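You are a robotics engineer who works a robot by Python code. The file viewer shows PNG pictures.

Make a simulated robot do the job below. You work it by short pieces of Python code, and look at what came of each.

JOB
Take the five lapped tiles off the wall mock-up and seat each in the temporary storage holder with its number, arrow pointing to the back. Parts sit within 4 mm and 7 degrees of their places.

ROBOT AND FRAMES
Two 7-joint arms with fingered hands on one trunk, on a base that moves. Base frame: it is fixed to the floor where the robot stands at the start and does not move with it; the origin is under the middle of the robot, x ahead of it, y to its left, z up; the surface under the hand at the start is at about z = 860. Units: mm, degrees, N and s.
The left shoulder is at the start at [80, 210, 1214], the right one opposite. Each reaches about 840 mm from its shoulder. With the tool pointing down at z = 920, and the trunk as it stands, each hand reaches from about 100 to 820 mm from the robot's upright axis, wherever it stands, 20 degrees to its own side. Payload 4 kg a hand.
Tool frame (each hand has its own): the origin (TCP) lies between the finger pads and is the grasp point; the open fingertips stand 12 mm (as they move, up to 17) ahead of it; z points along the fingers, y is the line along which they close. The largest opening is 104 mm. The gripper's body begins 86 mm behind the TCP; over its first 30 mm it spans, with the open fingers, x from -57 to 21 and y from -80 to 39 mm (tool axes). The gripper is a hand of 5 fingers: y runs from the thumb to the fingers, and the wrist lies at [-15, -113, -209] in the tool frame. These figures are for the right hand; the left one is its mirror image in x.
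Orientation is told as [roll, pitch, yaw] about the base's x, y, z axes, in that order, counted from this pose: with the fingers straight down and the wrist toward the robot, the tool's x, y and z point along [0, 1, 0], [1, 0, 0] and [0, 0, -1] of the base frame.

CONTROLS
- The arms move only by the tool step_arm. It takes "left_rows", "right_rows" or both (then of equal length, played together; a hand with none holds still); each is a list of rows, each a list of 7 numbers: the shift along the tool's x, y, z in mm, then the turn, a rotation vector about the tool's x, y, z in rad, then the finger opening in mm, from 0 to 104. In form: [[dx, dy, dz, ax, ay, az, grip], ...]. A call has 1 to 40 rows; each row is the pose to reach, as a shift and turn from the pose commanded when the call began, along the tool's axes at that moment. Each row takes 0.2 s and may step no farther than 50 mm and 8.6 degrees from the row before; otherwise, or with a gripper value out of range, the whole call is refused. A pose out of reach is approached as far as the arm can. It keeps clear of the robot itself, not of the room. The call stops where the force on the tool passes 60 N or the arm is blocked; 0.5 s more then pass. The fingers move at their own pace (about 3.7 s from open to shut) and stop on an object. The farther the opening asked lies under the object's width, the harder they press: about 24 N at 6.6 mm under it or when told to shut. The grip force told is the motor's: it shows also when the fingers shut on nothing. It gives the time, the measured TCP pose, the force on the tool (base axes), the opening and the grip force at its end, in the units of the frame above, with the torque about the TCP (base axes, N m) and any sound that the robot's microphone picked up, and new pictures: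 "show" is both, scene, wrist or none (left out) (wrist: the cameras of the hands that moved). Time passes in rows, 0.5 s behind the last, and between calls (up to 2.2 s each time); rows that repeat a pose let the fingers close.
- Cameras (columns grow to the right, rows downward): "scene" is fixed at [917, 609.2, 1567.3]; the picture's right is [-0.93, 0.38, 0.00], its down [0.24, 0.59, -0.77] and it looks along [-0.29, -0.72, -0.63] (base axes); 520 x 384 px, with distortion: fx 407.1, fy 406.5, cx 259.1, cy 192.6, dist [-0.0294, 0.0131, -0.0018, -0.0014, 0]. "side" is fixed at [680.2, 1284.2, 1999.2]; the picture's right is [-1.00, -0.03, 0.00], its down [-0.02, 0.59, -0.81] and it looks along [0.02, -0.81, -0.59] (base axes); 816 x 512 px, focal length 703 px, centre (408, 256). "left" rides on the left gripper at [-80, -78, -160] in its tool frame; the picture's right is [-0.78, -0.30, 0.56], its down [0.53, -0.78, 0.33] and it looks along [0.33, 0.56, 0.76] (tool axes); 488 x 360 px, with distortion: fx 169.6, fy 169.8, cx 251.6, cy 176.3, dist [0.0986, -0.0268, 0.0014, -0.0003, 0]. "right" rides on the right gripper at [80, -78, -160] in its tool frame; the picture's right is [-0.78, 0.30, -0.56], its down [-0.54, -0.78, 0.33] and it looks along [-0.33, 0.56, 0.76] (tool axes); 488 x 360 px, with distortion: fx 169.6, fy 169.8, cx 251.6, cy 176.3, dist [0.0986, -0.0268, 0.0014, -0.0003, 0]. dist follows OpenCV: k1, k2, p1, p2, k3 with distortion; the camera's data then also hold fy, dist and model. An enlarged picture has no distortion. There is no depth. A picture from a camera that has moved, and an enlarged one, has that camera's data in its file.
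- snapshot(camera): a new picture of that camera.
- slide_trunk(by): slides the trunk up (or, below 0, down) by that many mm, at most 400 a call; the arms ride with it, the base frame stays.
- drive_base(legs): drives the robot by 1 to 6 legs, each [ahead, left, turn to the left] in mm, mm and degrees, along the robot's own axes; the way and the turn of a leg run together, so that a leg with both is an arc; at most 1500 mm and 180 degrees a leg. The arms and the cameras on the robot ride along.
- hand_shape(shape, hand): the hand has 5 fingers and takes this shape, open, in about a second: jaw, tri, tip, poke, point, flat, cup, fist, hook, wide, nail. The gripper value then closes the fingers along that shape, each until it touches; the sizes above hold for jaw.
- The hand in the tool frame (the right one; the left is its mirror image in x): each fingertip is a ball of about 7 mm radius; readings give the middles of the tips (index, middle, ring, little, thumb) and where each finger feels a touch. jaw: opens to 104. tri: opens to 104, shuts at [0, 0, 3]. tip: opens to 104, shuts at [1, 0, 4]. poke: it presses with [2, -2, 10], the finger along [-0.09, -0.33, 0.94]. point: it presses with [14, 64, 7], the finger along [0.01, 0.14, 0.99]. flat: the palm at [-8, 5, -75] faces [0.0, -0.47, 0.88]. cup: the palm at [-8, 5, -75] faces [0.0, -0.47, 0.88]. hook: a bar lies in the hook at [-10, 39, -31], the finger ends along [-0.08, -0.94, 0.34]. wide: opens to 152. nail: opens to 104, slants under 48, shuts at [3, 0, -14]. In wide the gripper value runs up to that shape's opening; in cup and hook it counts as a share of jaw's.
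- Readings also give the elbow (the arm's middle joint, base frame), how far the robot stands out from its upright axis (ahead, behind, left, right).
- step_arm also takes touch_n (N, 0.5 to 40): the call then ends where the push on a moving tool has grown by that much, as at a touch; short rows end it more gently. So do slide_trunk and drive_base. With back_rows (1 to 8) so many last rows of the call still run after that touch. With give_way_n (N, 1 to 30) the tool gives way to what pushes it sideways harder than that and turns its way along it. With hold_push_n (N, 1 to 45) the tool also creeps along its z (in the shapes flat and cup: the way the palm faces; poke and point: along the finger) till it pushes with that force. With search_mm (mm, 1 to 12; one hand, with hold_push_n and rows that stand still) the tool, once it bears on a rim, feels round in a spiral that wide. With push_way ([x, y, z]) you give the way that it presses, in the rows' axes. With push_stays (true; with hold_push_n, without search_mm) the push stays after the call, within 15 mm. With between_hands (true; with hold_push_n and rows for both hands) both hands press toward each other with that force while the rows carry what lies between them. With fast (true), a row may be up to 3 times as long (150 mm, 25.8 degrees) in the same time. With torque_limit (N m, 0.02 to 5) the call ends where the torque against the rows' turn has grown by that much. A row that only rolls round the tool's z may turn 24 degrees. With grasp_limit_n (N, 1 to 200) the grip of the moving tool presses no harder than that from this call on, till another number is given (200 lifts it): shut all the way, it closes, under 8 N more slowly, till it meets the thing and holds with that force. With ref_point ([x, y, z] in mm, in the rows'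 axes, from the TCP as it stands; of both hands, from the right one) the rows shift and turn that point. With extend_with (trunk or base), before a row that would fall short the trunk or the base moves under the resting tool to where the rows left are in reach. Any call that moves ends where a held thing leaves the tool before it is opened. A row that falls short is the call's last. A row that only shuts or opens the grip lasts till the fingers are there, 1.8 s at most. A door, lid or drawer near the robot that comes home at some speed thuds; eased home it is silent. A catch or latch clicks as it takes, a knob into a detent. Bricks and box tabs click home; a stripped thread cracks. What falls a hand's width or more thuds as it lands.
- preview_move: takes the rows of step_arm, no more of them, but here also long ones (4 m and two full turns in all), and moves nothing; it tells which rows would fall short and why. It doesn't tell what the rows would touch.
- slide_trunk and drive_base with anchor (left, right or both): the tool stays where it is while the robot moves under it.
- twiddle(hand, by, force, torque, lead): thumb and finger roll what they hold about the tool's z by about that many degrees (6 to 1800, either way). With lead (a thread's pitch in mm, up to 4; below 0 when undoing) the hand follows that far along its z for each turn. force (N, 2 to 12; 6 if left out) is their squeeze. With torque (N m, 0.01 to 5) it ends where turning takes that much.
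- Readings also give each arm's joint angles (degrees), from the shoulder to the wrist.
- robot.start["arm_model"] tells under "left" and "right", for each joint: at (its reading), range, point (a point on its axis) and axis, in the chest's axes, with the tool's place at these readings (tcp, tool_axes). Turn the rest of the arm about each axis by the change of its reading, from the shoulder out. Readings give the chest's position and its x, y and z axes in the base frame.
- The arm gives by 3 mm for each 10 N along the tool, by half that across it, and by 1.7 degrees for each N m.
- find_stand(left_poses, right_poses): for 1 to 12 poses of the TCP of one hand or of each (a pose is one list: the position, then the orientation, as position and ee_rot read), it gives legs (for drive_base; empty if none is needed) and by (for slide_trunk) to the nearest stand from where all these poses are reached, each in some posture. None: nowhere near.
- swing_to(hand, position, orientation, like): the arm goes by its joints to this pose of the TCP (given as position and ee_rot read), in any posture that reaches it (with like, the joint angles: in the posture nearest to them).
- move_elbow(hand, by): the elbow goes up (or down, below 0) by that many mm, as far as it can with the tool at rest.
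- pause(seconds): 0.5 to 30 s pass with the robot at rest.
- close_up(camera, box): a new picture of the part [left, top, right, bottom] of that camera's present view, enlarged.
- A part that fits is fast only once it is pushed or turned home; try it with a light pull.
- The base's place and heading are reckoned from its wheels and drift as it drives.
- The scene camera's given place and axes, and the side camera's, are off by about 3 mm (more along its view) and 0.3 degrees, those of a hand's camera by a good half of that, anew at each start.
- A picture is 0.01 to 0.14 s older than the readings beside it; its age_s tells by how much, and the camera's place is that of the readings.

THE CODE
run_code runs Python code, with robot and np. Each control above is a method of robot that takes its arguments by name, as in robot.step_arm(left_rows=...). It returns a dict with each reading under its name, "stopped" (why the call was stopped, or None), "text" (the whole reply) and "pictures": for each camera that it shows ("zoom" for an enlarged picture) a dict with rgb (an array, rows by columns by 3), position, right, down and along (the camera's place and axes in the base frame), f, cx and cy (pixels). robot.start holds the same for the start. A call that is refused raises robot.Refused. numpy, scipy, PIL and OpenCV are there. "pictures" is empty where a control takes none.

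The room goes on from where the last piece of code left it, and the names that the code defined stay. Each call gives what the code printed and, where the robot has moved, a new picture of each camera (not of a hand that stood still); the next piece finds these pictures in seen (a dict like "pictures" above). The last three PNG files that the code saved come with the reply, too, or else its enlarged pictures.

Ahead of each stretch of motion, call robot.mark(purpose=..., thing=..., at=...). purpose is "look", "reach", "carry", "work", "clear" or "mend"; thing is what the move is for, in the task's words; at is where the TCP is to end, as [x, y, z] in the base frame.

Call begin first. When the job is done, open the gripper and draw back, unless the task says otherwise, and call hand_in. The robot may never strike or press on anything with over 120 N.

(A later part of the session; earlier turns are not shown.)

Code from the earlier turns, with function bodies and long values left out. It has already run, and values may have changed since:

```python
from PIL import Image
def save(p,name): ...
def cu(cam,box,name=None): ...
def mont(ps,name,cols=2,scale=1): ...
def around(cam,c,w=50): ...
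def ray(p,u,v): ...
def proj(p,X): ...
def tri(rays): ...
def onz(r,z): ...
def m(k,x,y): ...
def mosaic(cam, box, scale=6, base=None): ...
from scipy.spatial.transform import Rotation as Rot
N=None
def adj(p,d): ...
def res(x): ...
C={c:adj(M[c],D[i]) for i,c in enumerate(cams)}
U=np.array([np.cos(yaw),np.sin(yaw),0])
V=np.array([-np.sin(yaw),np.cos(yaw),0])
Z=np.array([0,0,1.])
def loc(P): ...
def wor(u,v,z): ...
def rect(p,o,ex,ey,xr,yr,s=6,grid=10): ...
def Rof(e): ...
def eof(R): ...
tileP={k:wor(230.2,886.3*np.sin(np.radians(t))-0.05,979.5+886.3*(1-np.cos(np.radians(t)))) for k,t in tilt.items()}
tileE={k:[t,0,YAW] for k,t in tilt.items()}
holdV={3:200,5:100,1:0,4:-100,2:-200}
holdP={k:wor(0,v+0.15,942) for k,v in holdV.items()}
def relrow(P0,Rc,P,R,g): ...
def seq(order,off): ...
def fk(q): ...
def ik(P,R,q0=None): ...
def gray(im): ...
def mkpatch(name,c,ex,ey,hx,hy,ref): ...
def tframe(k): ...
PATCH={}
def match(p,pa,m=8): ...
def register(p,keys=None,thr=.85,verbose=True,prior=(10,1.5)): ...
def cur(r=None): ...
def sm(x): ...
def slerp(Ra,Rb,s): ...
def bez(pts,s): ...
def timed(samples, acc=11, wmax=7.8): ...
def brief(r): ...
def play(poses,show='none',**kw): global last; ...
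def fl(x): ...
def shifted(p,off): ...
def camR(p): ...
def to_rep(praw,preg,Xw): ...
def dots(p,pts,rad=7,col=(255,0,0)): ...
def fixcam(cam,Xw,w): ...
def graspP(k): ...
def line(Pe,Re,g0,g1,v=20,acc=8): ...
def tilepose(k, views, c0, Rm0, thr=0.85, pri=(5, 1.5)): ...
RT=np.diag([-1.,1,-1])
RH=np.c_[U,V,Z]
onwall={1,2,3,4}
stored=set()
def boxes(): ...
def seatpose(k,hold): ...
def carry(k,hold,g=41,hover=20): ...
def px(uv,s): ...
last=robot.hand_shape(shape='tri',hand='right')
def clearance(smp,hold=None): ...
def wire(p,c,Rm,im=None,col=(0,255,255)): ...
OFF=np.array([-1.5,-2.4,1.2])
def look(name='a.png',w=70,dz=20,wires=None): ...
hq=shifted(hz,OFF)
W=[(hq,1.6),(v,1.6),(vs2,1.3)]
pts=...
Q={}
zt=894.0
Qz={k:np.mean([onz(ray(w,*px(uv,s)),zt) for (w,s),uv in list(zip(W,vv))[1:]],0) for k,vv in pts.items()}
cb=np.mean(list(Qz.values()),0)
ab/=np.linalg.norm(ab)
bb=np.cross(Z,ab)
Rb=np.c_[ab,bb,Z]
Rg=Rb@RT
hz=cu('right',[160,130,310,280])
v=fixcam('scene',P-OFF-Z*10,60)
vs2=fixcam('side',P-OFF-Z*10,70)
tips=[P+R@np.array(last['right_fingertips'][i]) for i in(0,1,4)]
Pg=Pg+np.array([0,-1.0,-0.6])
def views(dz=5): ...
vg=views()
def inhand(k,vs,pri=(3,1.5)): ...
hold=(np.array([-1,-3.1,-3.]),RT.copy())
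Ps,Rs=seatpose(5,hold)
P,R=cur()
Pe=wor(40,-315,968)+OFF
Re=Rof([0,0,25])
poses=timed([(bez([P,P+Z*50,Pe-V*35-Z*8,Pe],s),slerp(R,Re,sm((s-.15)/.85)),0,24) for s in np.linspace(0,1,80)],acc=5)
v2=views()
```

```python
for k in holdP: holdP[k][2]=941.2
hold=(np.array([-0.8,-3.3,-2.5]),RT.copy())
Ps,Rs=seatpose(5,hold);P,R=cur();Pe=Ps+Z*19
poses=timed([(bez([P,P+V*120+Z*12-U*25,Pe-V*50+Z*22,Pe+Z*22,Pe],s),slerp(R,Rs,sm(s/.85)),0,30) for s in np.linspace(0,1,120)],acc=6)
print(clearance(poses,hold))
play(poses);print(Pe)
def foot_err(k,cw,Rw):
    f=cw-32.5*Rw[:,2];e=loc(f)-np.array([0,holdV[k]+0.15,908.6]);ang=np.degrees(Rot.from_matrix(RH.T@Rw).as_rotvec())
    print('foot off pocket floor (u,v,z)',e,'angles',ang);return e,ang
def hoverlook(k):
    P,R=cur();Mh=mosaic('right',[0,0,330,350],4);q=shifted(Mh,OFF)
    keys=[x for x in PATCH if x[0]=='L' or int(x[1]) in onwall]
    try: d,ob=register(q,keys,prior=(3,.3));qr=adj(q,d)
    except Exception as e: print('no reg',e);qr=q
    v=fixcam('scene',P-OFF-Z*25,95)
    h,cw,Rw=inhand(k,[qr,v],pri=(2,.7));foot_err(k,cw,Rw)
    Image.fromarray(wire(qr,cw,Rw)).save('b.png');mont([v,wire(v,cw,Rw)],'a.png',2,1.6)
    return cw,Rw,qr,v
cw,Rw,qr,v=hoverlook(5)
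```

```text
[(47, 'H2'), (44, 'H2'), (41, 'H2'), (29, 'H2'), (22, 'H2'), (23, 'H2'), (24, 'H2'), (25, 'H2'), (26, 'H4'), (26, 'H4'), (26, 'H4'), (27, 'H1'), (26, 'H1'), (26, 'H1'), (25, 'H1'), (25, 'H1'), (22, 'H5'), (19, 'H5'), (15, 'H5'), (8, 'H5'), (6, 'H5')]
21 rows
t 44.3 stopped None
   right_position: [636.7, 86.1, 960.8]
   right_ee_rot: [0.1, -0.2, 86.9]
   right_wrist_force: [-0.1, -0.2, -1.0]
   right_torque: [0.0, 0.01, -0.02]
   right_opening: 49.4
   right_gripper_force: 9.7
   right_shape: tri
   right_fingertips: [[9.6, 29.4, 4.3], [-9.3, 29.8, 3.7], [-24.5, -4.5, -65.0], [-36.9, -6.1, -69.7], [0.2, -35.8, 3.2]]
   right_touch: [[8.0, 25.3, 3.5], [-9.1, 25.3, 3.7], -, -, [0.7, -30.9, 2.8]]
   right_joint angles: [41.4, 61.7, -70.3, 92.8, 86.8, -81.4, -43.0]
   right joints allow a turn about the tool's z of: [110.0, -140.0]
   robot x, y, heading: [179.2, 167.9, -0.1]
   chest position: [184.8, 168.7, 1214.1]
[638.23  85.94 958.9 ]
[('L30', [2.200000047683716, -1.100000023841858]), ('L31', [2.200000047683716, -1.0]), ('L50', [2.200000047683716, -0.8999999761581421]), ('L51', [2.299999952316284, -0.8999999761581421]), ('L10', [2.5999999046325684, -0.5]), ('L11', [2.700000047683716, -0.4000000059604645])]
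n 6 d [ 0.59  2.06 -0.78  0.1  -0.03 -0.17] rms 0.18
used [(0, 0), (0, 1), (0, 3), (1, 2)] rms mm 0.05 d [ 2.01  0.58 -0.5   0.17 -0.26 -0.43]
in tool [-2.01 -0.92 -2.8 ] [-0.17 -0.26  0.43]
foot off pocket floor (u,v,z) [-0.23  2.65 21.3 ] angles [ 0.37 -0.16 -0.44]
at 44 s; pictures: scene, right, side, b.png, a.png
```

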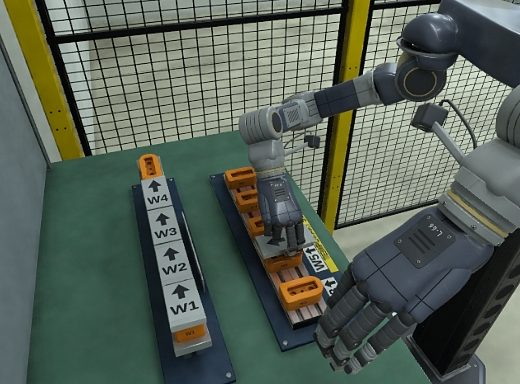

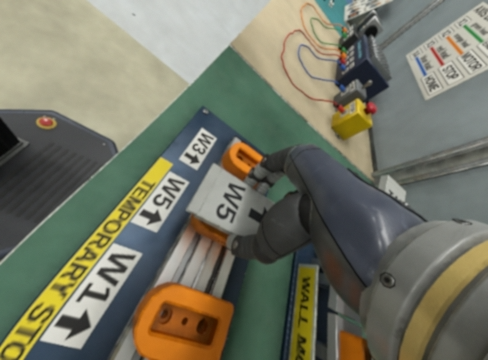

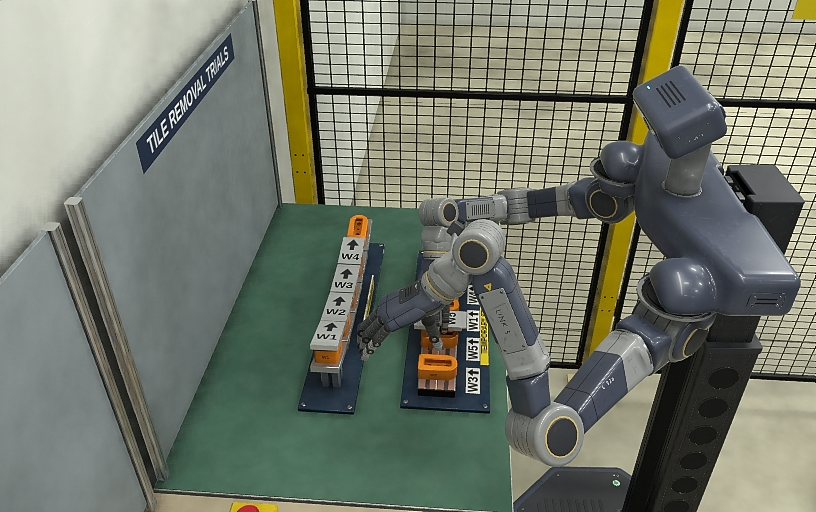

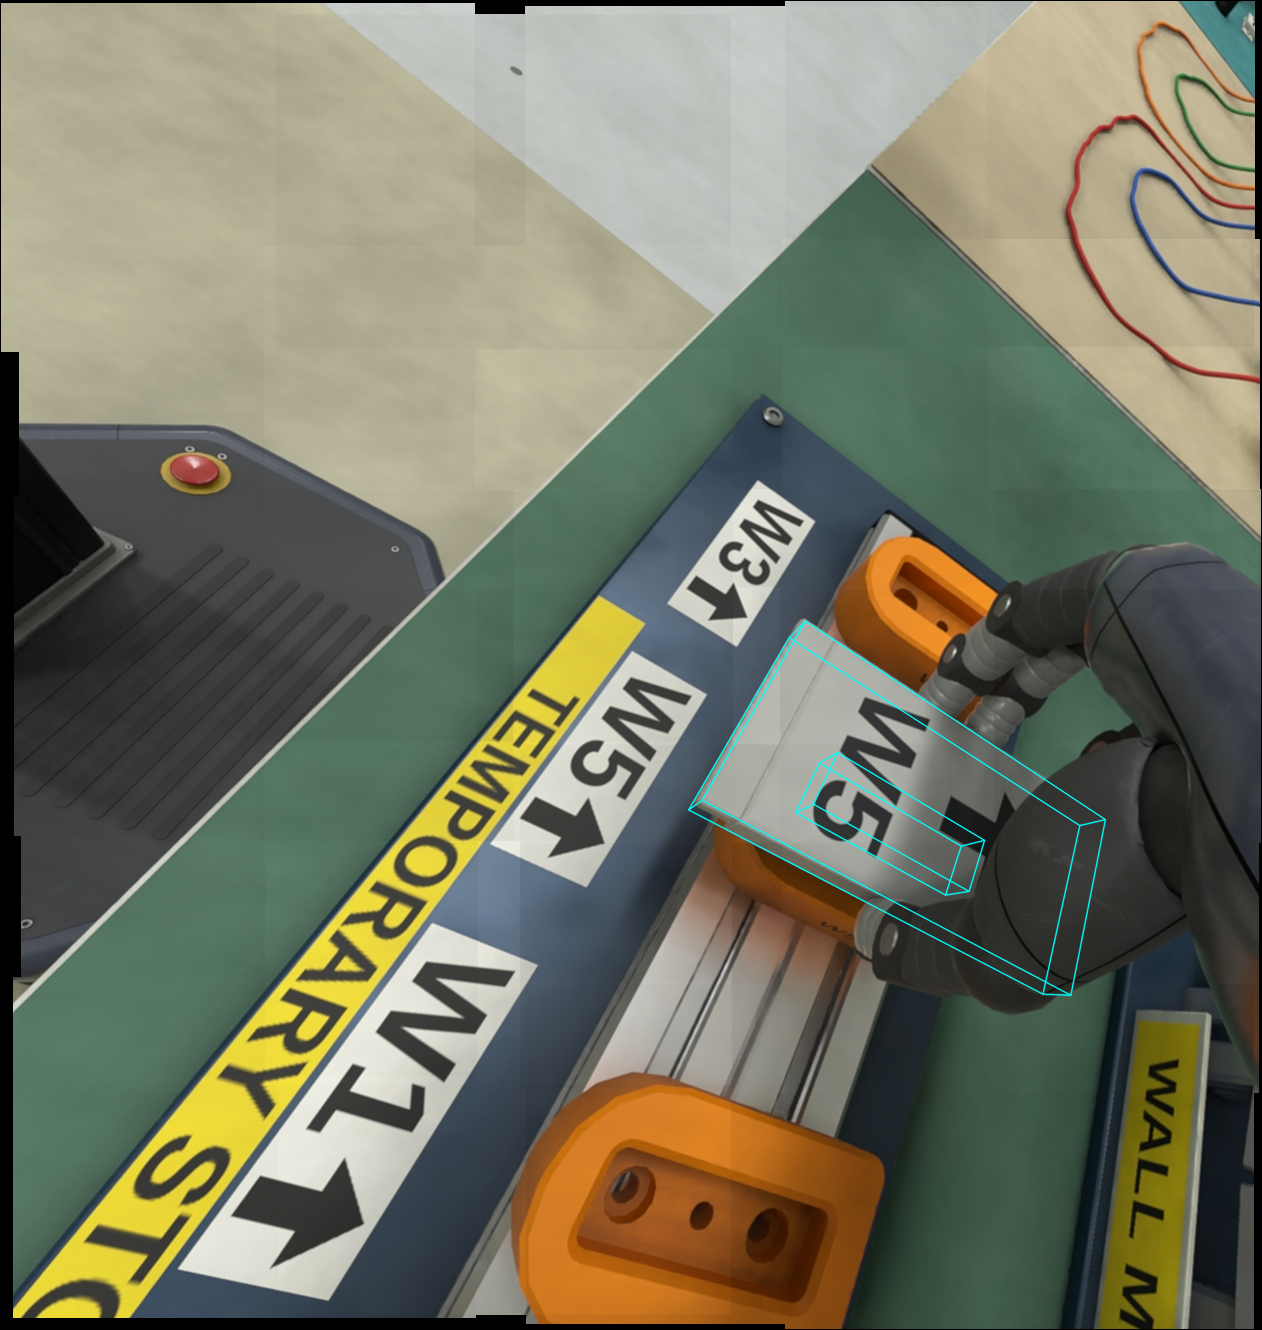

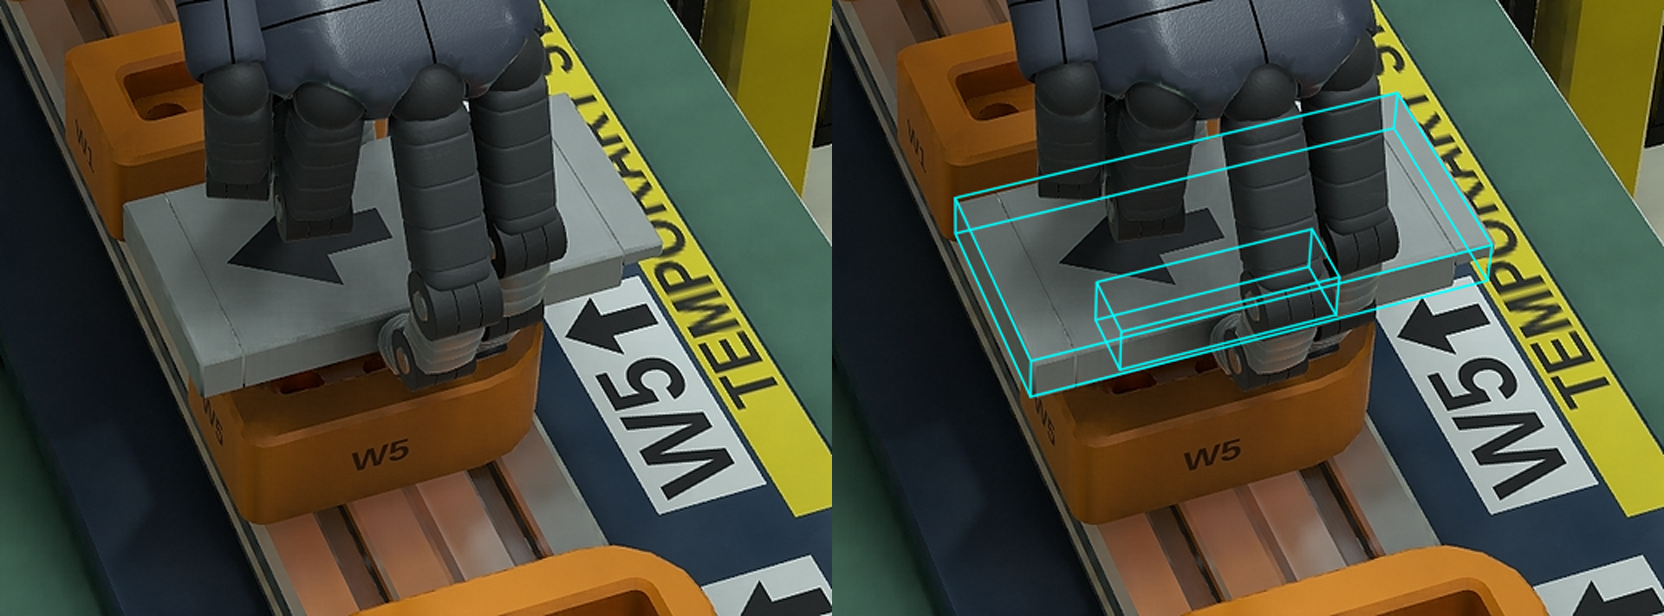

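```python
mont([rect(p,wor(0,vv,z),-V,U,(-30,30),(-48,48),6) for p,vv,z in [(qr,0.15,908.5),(qr,0.15,920.5),(qr,200.15,920.5),(C['scene'],100.15,920.5),(v,100.15,920.5)]],'a.png',5)
```

```text
at 44 s; pictures: a.png
```

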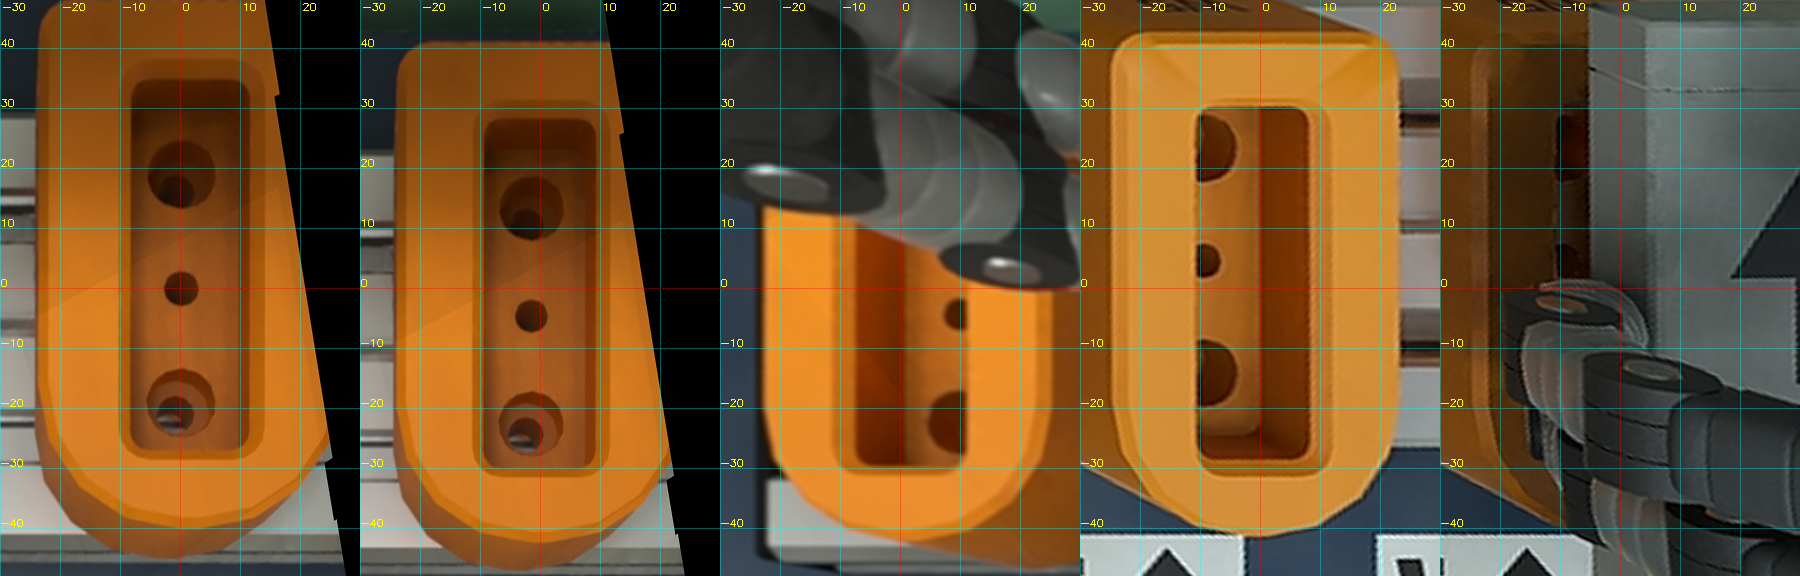

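```python
def insert(k,cw,Rw,over=1.5):
    e,ang=foot_err(k,cw,Rw);P,R=cur()
    Re=Rot.from_rotvec([0,0,-np.radians(ang[2])]).as_matrix()@R
    dxy=-e[0]*U-e[1]*V;H=e[2]+over
    ds=[1.5,4.5]
    while ds[-1]<H-6: ds.append(ds[-1]+3.6)
    while ds[-1]<H-.3: ds.append(min(H,ds[-1]+1.7))
    robot.mark(purpose='carry',thing='tile W%d'%k,at=fl(P+dxy-Z*e[2]))
    play([(P+dxy*min(1,d/4.5)-Z*d,slerp(R,Re,min(1,d/4.5)),0) for d in ds],touch_n=4)
    print('went down',P[2]-cur()[0][2],'of',e[2],'moved',loc(cur()[0])-loc(P))
insert(5,cw,Rw)
cw,Rw,qr,v=hoverlook(5)
```

```text
foot off pocket floor (u,v,z) [-0.23  2.65 21.3 ] angles [ 0.37 -0.16 -0.44]
9 rows
t 46.7 stopped stopped in row 9 (right hand): the force on the tool changed by as much as was asked; the commanded pose now lies on the row's line, as far along as the tool got
   right_position: [636.9, 84.0, 940.3]
   right_ee_rot: [0.2, -0.2, 87.5]
   right_wrist_force: [0.6, 1.0, 0.0]
   right_torque: [-0.02, 0.02, 0.01]
   right_opening: 49.9
   right_gripper_force: 9.5
   right_shape: tri
   right_fingertips: [[9.6, 29.4, 4.3], [-8.6, 29.8, 3.0], [-24.5, -4.5, -65.0], [-36.9, -6.1, -69.7], [-0.2, -35.7, 3.1]]
   right_touch: [[9.6, 25.0, 4.3], [-9.5, 24.6, 3.1], -, -, [-0.2, -31.3, 3.1]]
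   right_joint angles: [42.2, 59.3, -71.7, 91.7, 85.3, -80.6, -45.9]
   right joints allow a turn about the tool's z of: [190.0, -140.0]
   robot x, y, heading: [179.2, 167.9, -0.1]
   chest position: [184.7, 168.6, 1214.1]
   stopped in row 9 (right hand): the force on the tool changed by as much as was asked; the commanded pose now lies on the row's line, as far along as the tool got
went down 20.5 of 21.295208827206807 moved [  0.31  -2.09 -20.5 ]
[('L30', [2.799999952316284, -0.699999988079071]), ('L31', [2.799999952316284, -0.699999988079071]), ('L50', [2.799999952316284, -0.6000000238418579]), ('L51', [2.9000000953674316, -0.5]), ('L10', [3.200000047683716, -0.20000000298023224]), ('L11', [3.4000000953674316, -0.10000000149011612])]
n 6 d [ 0.34  2.68 -0.95  0.12 -0.02 -0.17] rms 0.19
used [(0, 0), (0, 1), (0, 3), (1, 2)] rms mm 0.05 d [ 2.32 -0.82  0.33  0.12 -0.5  -0.09]
in tool [-2.32 -2.32 -3.63] [-0.12 -0.5   0.09]
foot off pocket floor (u,v,z) [ 0.5  -0.84  1.61] angles [ 0.32 -0.3   0.5 ]
at 47 s; pictures: scene, right, side, b.png, a.png
```

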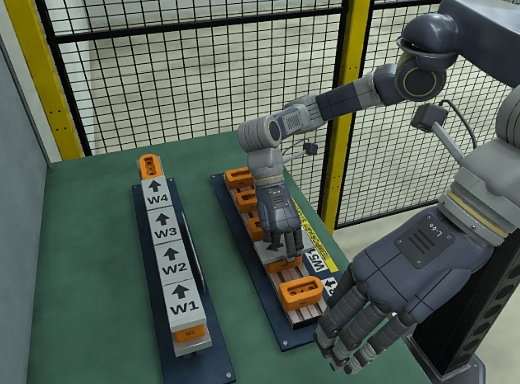

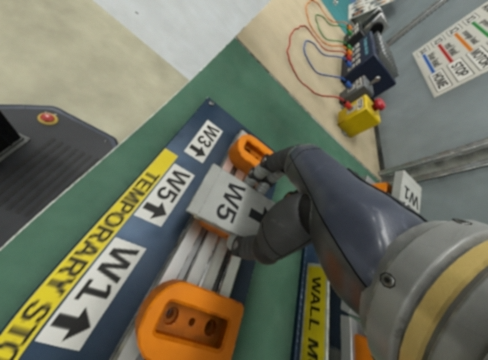

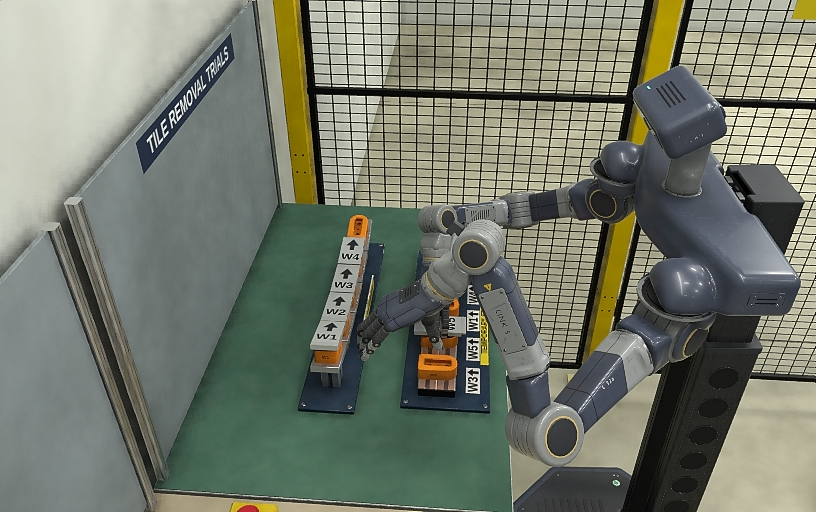

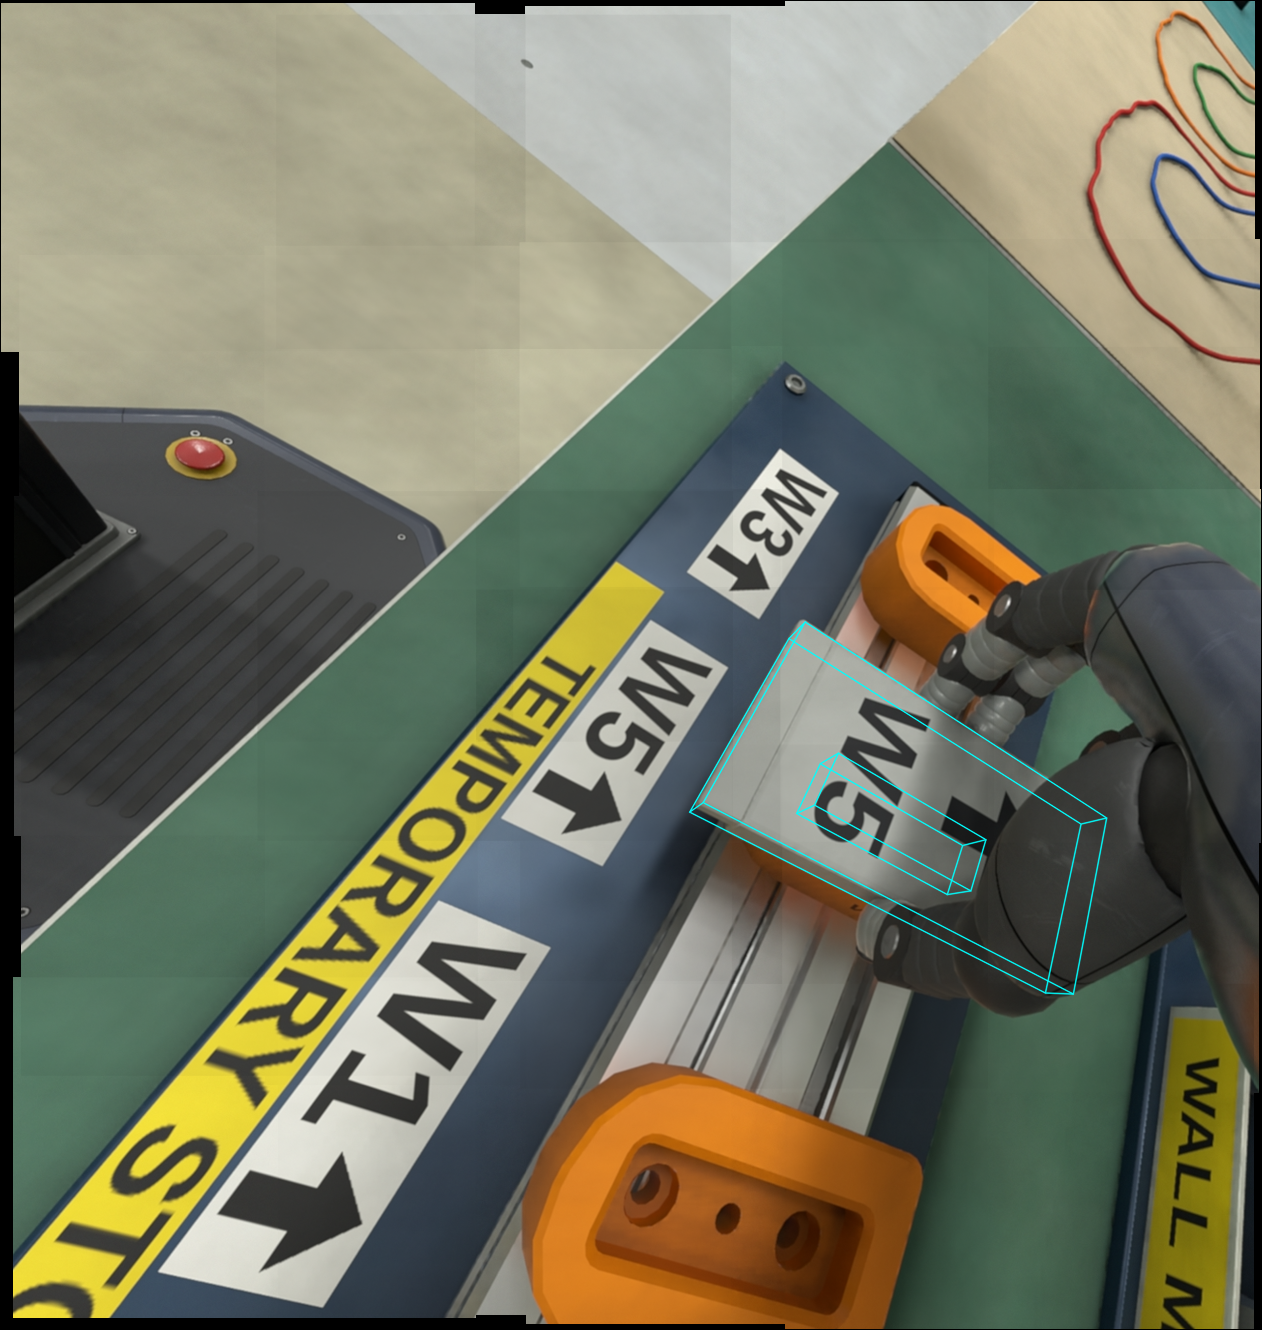

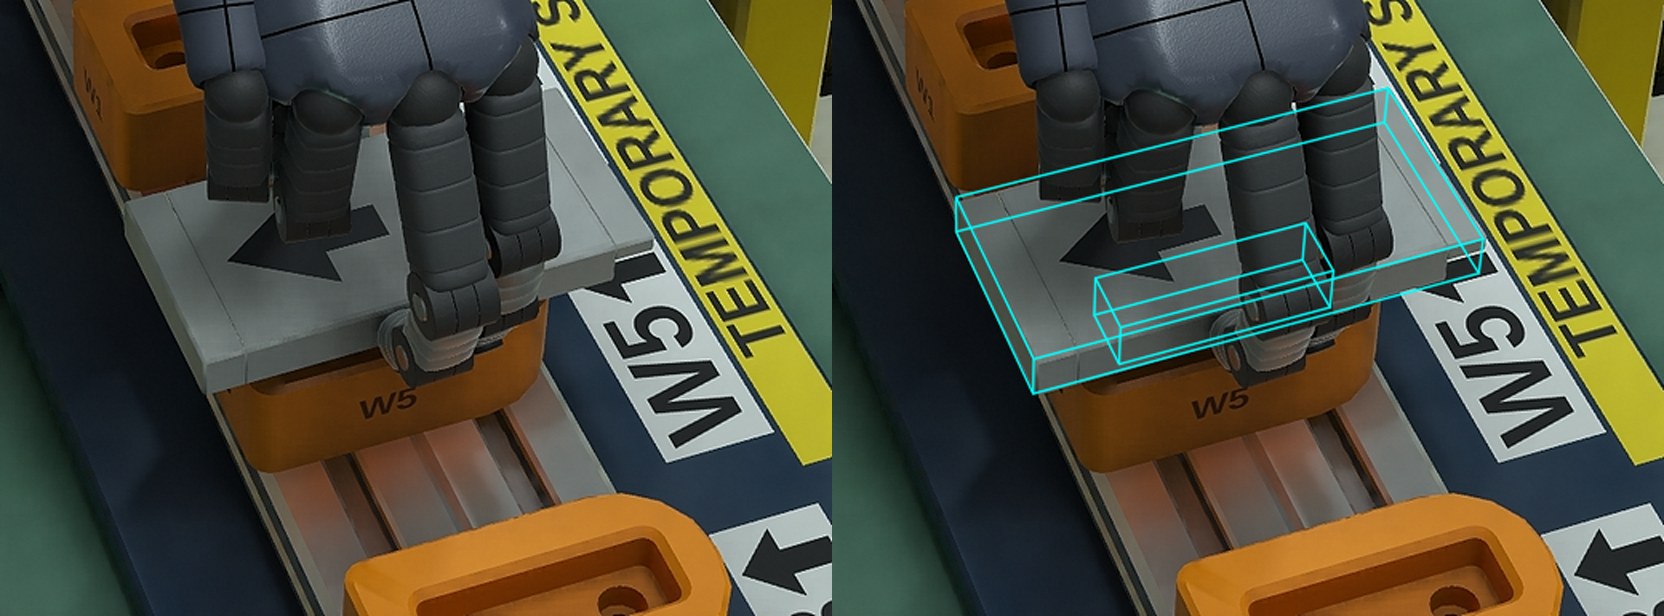

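```python
GO=72
def release(k):
    P,R=cur();Pe=P+Z*26
    robot.mark(purpose='clear',thing='tile W%d'%k,at=fl(Pe))
    play([(P,R,GO)]+line(Pe,R,GO,GO,v=14,acc=8));stored.add(k)
def graspP(k):
    c,a,b,n=tframe(k);return c+np.array([-3.0,-2.7,1.4])-3.3*n+2.8*b
def reach(k):
    P,R=cur();n=tframe(k)[3];Pg=graspP(k);Rt=Rof(tileE[k]);Pa=Pg+n*18
    pts=[P,P+Z*45,Pa+n*45-U*110,Pa+n*40,Pa]
    smp=[(bez(pts,s),slerp(R,Rt,sm(s/.85)),GO,45 if s<.85 else 45-(s-.85)/.15*33) for s in np.linspace(0,1,120)]
    smp+=[(Pa+(Pg-Pa)*s,Rt,GO,12) for s in np.linspace(0,1,12)[1:]]
    poses=[(p,r,GO) for p,r,g in timed(smp,acc=9)];cl=clearance(poses);print(cl)
    assert min(cl)[0]>=3
    robot.mark(purpose='reach',thing='tile W%d'%k,at=fl(Pg));play(poses)
def grasplook(k):
    Mh=mosaic('right',[0,0,300,290],4);q=shifted(Mh,OFF)
    d,ob=register(q,[x for x in PATCH if x[0]=='T' and int(x[1]) in onwall],prior=(3,.2));qr=adj(q,d)
    P,R=cur();t=R.T@(to_rep(Mh,qr,tileP[k])-P);print('tile in tool (hand cam)',t,'by poses',R.T@(tileP[k]+OFF-P))
    v=fixcam('scene',P-OFF,80);s_=fixcam('side',P-OFF,80)
    tips=[P-OFF+R@np.array(last['right_fingertips'][i]) for i in(0,1,4)]
    mont([dots(v,tips),dots(s_,tips)],'a.png');return t
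release(5);reach(2);t=grasplook(2)
```

```text
5 rows
t 48.9 stopped None
   right_position: [639.3, 84.4, 965.6]
   right_ee_rot: [0.2, -0.2, 87.5]
   right_wrist_force: [-0.1, 0.4, -0.8]
   right_torque: [0.01, 0.0, 0.0]
   right_opening: 73.2
   right_gripper_force: 0.2
   right_shape: tri
   right_fingertips: [[9.9, 43.2, 4.4], [-8.6, 41.8, 4.3], [-24.8, -7.1, -55.0], [-36.5, -7.8, -61.7], [0.3, -44.2, 2.8]]
   right_joint angles: [41.1, 61.9, -69.0, 92.4, 87.2, -82.8, -43.5]
   right joints allow a turn about the tool's z of: [110.0, -140.0]
   robot x, y, heading: [179.2, 167.9, -0.1]
   chest position: [184.7, 168.7, 1214.1]
[(20, 'S5'), (28, 'S5'), (36, 'S5'), (44, 'S5'), (51, 'S5'), (57, 'S5'), (63, 'S5'), (67, 'S5'), (67, 'T2'), (52, 'T2'), (40, 'T2'), (33, 'T2'), (32, 'T2'), (31, 'T2'), (26, 'T2'), (17, 'T2'), (8, 'T2'), (6, 'T2'), (6, 'T2')]
19 rows
t 53.0 stopped None
   right_position: [870.0, 76.3, 984.9]
   right_ee_rot: [6.8, 0.1, -2.9]
   right_wrist_force: [0.6, -0.1, 0.1]
   right_torque: [0.01, -0.01, 0.02]
   right_opening: 73.2
   right_gripper_force: 0.1
   right_shape: tri
   right_fingertips: [[9.9, 43.2, 4.4], [-8.6, 41.8, 4.3], [-24.8, -7.1, -55.0], [-36.5, -7.8, -61.7], [0.3, -44.2, 2.8]]
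   right_joint angles: [18.1, 74.0, -66.6, 60.9, 44.6, -69.2, 43.9]
   right joints allow a turn about the tool's z of: [70.0, -80.0]
   robot x, y, heading: [179.2, 167.9, -0.1]
   chest position: [185.4, 169.0, 1213.7]
[('T1a', [0.4000000059604645, -0.10000000149011612]), ('T1b', [-0.30000001192092896, -0.0]), ('T2b', [1.0, -0.10000000149011612])]
n 3 d [ 0.99  0.5  -1.75  0.01 -0.    0.  ] rms 0.05
tile in tool (hand cam) [ 1.57 -1.91 -3.99] by poses [ 1.92 -0.95 -2.19]
at 53 s; pictures: scene, right, side, a.png
```

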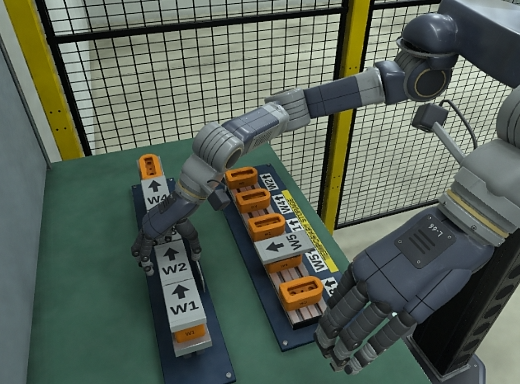

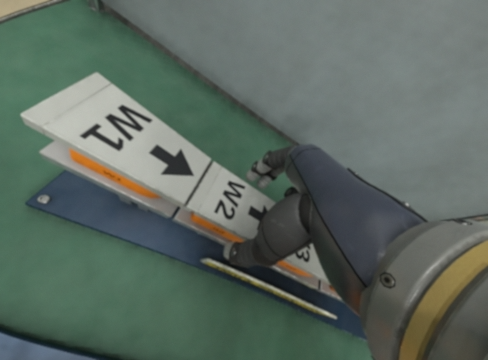

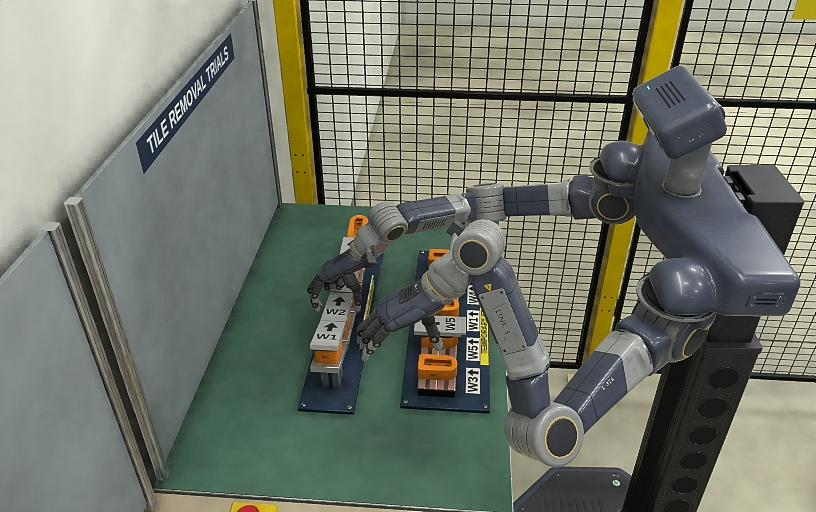

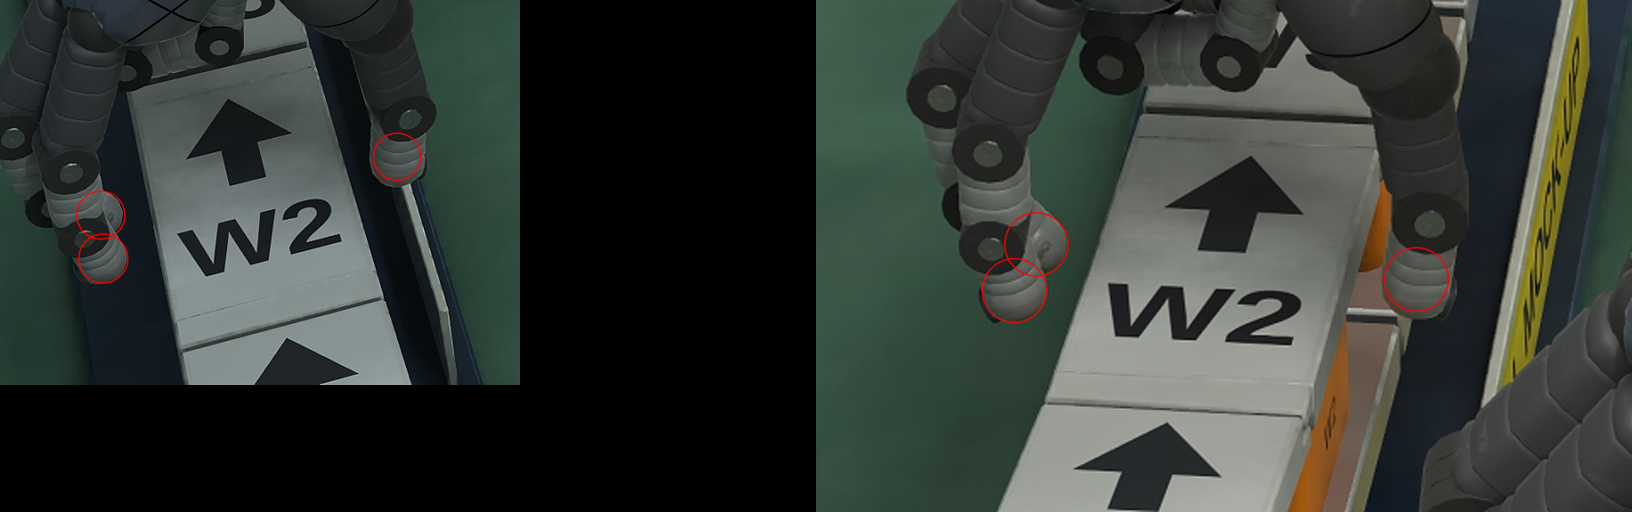

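```python
def grip(k,t):
    P,R=cur();tb=(t+R.T@(tileP[k]+OFF-P))/2;d=tb-np.array([0,-2.6,-3.5]);print('corr',d);assert np.abs(d).max()<4
    Pg=P+R@d;robot.mark(purpose='reach',thing='tile W%d'%k,at=fl(Pg))
    play([(Pg,R,GO-4),(Pg,R,0)],grasp_limit_n=10)
    assert 46<last['right_opening']<56 and last['right_gripper_force']>6
HOLD=(np.array([-1.2,-1.6,-3.2]),RT.copy())
def extract(k):
    n=tframe(k)[3];P,R=cur();a_=cu('right',[165,130,305,275])
    robot.mark(purpose='carry',thing='tile W%d'%k,at=fl(seatpose(k,HOLD)[0]))
    play(line(P+n*24,R,0,0,v=5,acc=4),touch_n=12);onwall.discard(k)
    vv=views();h,cw,Rw=inhand(k,vv)
    mont([np.dstack([gray(a_['rgb']),gray(vv[0]['rgb']),gray(vv[0]['rgb'])]).astype(np.uint8),vv[1]],'a.png',2,1.4);return h
grip(2,t);h=extract(2)
```

```text
corr [1.75 1.17 0.41]
2 rows
t 55.3 stopped None
   right_position: [871.2, 77.7, 984.1]
   right_ee_rot: [6.8, 0.0, -3.1]
   right_wrist_force: [0.3, 0.5, -0.1]
   right_torque: [-0.01, -0.02, -0.01]
   right_opening: 50.0
   right_gripper_force: 9.9
   right_shape: tri
   right_fingertips: [[8.1, 30.7, 3.6], [-9.5, 30.1, 4.3], [-25.7, -6.7, -60.5], [-36.0, -8.3, -65.9], [0.0, -35.2, 2.6]]
   right_touch: [[9.5, 26.6, 4.3], [-8.6, 25.8, 3.6], -, -, [0.2, -29.2, 3.5]]
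   right_joint angles: [18.1, 74.6, -67.8, 60.6, 45.4, -68.6, 44.5]
   right joints allow a turn about the tool's z of: [70.0, -80.0]
   robot x, y, heading: [179.2, 167.9, -0.1]
   chest position: [185.5, 168.9, 1214.2]
7 rows
t 56.9 stopped None
   right_position: [870.7, 74.1, 1006.9]
   right_ee_rot: [6.8, 0.0, -3.1]
   right_wrist_force: [0.0, -0.8, -0.9]
   right_torque: [-0.04, -0.02, -0.01]
   right_opening: 49.3
   right_gripper_force: 9.6
   right_shape: tri
   right_fingertips: [[8.1, 30.7, 3.6], [-9.5, 30.1, 4.3], [-25.0, -5.6, -64.8], [-37.6, -6.3, -70.0], [0.0, -35.2, 2.6]]
   right_touch: [[8.8, 25.8, 4.0], [-9.1, 26.2, 4.0], -, -, [-0.7, -29.6, 3.0]]
   right_joint angles: [18.2, 76.8, -66.1, 61.0, 46.7, -71.1, 43.4]
   right joints allow a turn about the tool's z of: [70.0, -80.0]
   robot x, y, heading: [179.2, 167.9, -0.1]
   chest position: [185.5, 169.0, 1214.2]
used [(0, 0), (0, 1), (0, 3), (1, 0), (1, 1), (1, 2), (1, 3), (2, 0), (2, 1), (2, 2), (2, 3)] rms mm 0.49 d [ 1.45 -0.53 -0.76  0.07  1.17 -0.1 ]
in tool [-1.45 -2.03 -2.54] [-0.07  1.17  0.1 ]
at 57 s; pictures: scene, right, side, a.png
```

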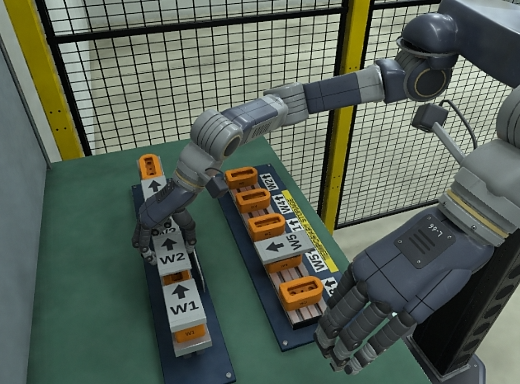

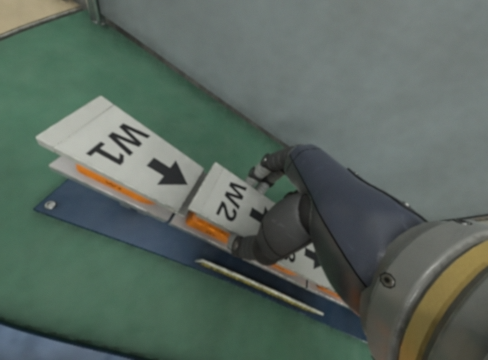

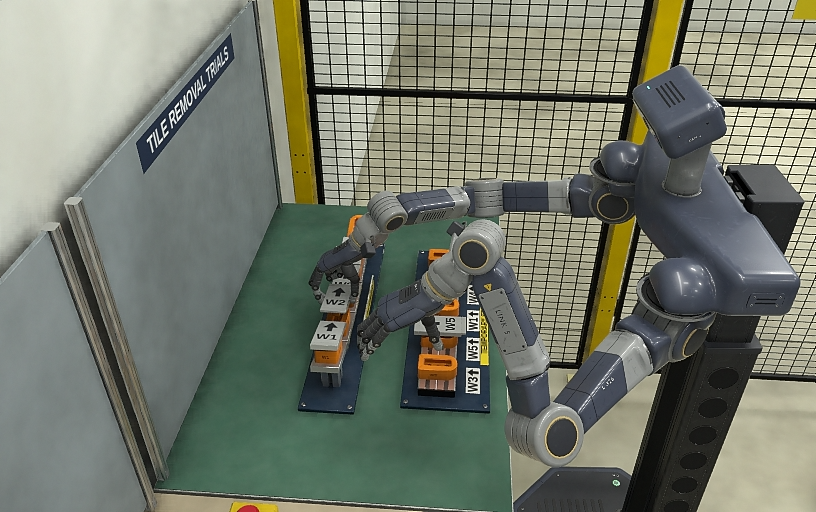

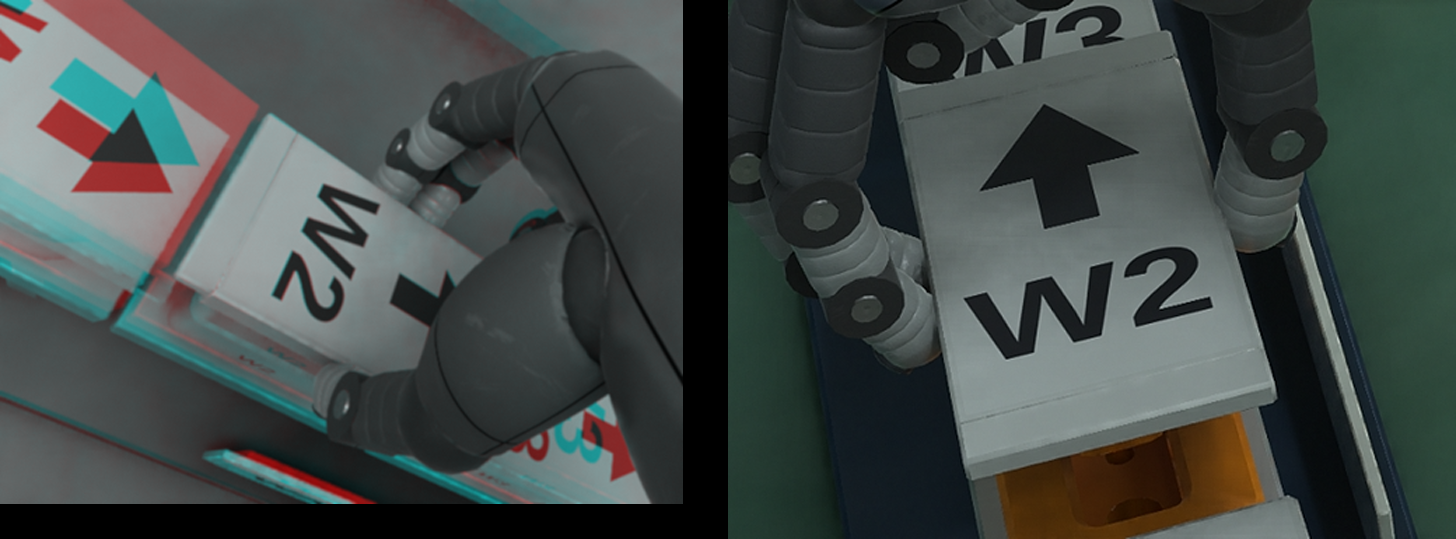

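```python
def carry(k,h):
    hold=(np.array([h[0][0]-0.8,h[0][1]+1.5,-3.0]),RT.copy())
    P,R=cur();n=tframe(k)[3];Ps,Rs=seatpose(k,hold);Pe=Ps+Z*20
    pts=[P,P+n*15-U*25,P+n*15-U*130,Pe+Z*65+U*20,Pe+Z*45,Pe]
    poses=[(p,r,0) for p,r,g in timed([(bez(pts,s),slerp(R,Rs,sm((s-.12)/.76)),0,30) for s in np.linspace(0,1,150)],acc=6,wmax=9.5)]
    cl=clearance(poses,hold);print(cl);assert min(cl)[0]>=5
    robot.mark(purpose='carry',thing='tile W%d'%k,at=fl(Ps));play(poses);print(Pe)
carry(2,h)
if not last['stopped']: cw,Rw,qr,v=hoverlook(2)
```

```text
[(11, 'T3'), (14, 'T3'), (14, 'T3'), (6, 'T3'), (22, 'T3'), (28, 'T3'), (36, 'T3'), (44, 'T3'), (51, 'T3'), (59, 'T3'), (66, 'T4'), (67, 'H4'), (63, 'H4'), (60, 'H4'), (58, 'H4'), (55, 'H4'), (50, 'H2'), (43, 'H2'), (32, 'H2'), (18, 'H2'), (10, 'H2'), (7, 'H2')]
22 rows
t 62.1 stopped None
   right_position: [617.9, -216.0, 959.2]
   right_ee_rot: [-0.1, -0.4, 86.4]
   right_wrist_force: [0.4, 0.0, 0.3]
   right_torque: [0.01, 0.01, 0.0]
   right_opening: 50.1
   right_gripper_force: 10.1
   right_shape: tri
   right_fingertips: [[8.1, 30.7, 3.6], [-9.3, 30.9, 2.3], [-25.4, -4.9, -65.9], [-37.2, -4.2, -69.8], [0.0, -35.2, 2.6]]
   right_touch: [[8.9, 25.6, 3.0], [-9.2, 26.3, 2.4], -, -, [0.5, -29.8, 2.7]]
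   right_joint angles: [71.0, 68.0, -67.2, 70.8, 99.4, -102.4, -86.0]
   right joints allow a turn about the tool's z of: [230.0, -100.0]
   robot x, y, heading: [179.2, 167.9, -0.1]
   chest position: [184.7, 169.0, 1213.7]
[ 620.46 -216.31  959.4 ]
[('L30', [6.599999904632568, -0.8999999761581421]), ('L31', [6.099999904632568, -1.0]), ('L50', [5.5, -0.8999999761581421]), ('L51', [5.199999809265137, -0.8999999761581421]), ('L10', [4.699999809265137, -0.6000000238418579]), ('L11', [4.5, -0.6000000238418579]), ('L40', [4.099999904632568, -0.5]), ('L41', [3.9000000953674316, -0.5]), ('L20', [3.5, -0.4000000059604645]), ('L21', [3.4000000953674316, -0.30000001192092896])]
n 10 d [ 0.31  2.69  0.83  0.1  -0.01 -0.09] rms 0.09
used [(0, 0), (0, 1), (0, 3), (1, 2), (1, 3)] rms mm 0.74 d [ 2.17  0.66  0.68  0.12 -1.5  -0.41]
in tool [-2.17 -0.84 -3.98] [-0.12 -1.5   0.41]
foot off pocket floor (u,v,z) [-1.76  0.1  20.89] angles [ 0.51 -1.6  -0.92]
at 62 s; pictures: scene, right, side, b.png, a.png
```

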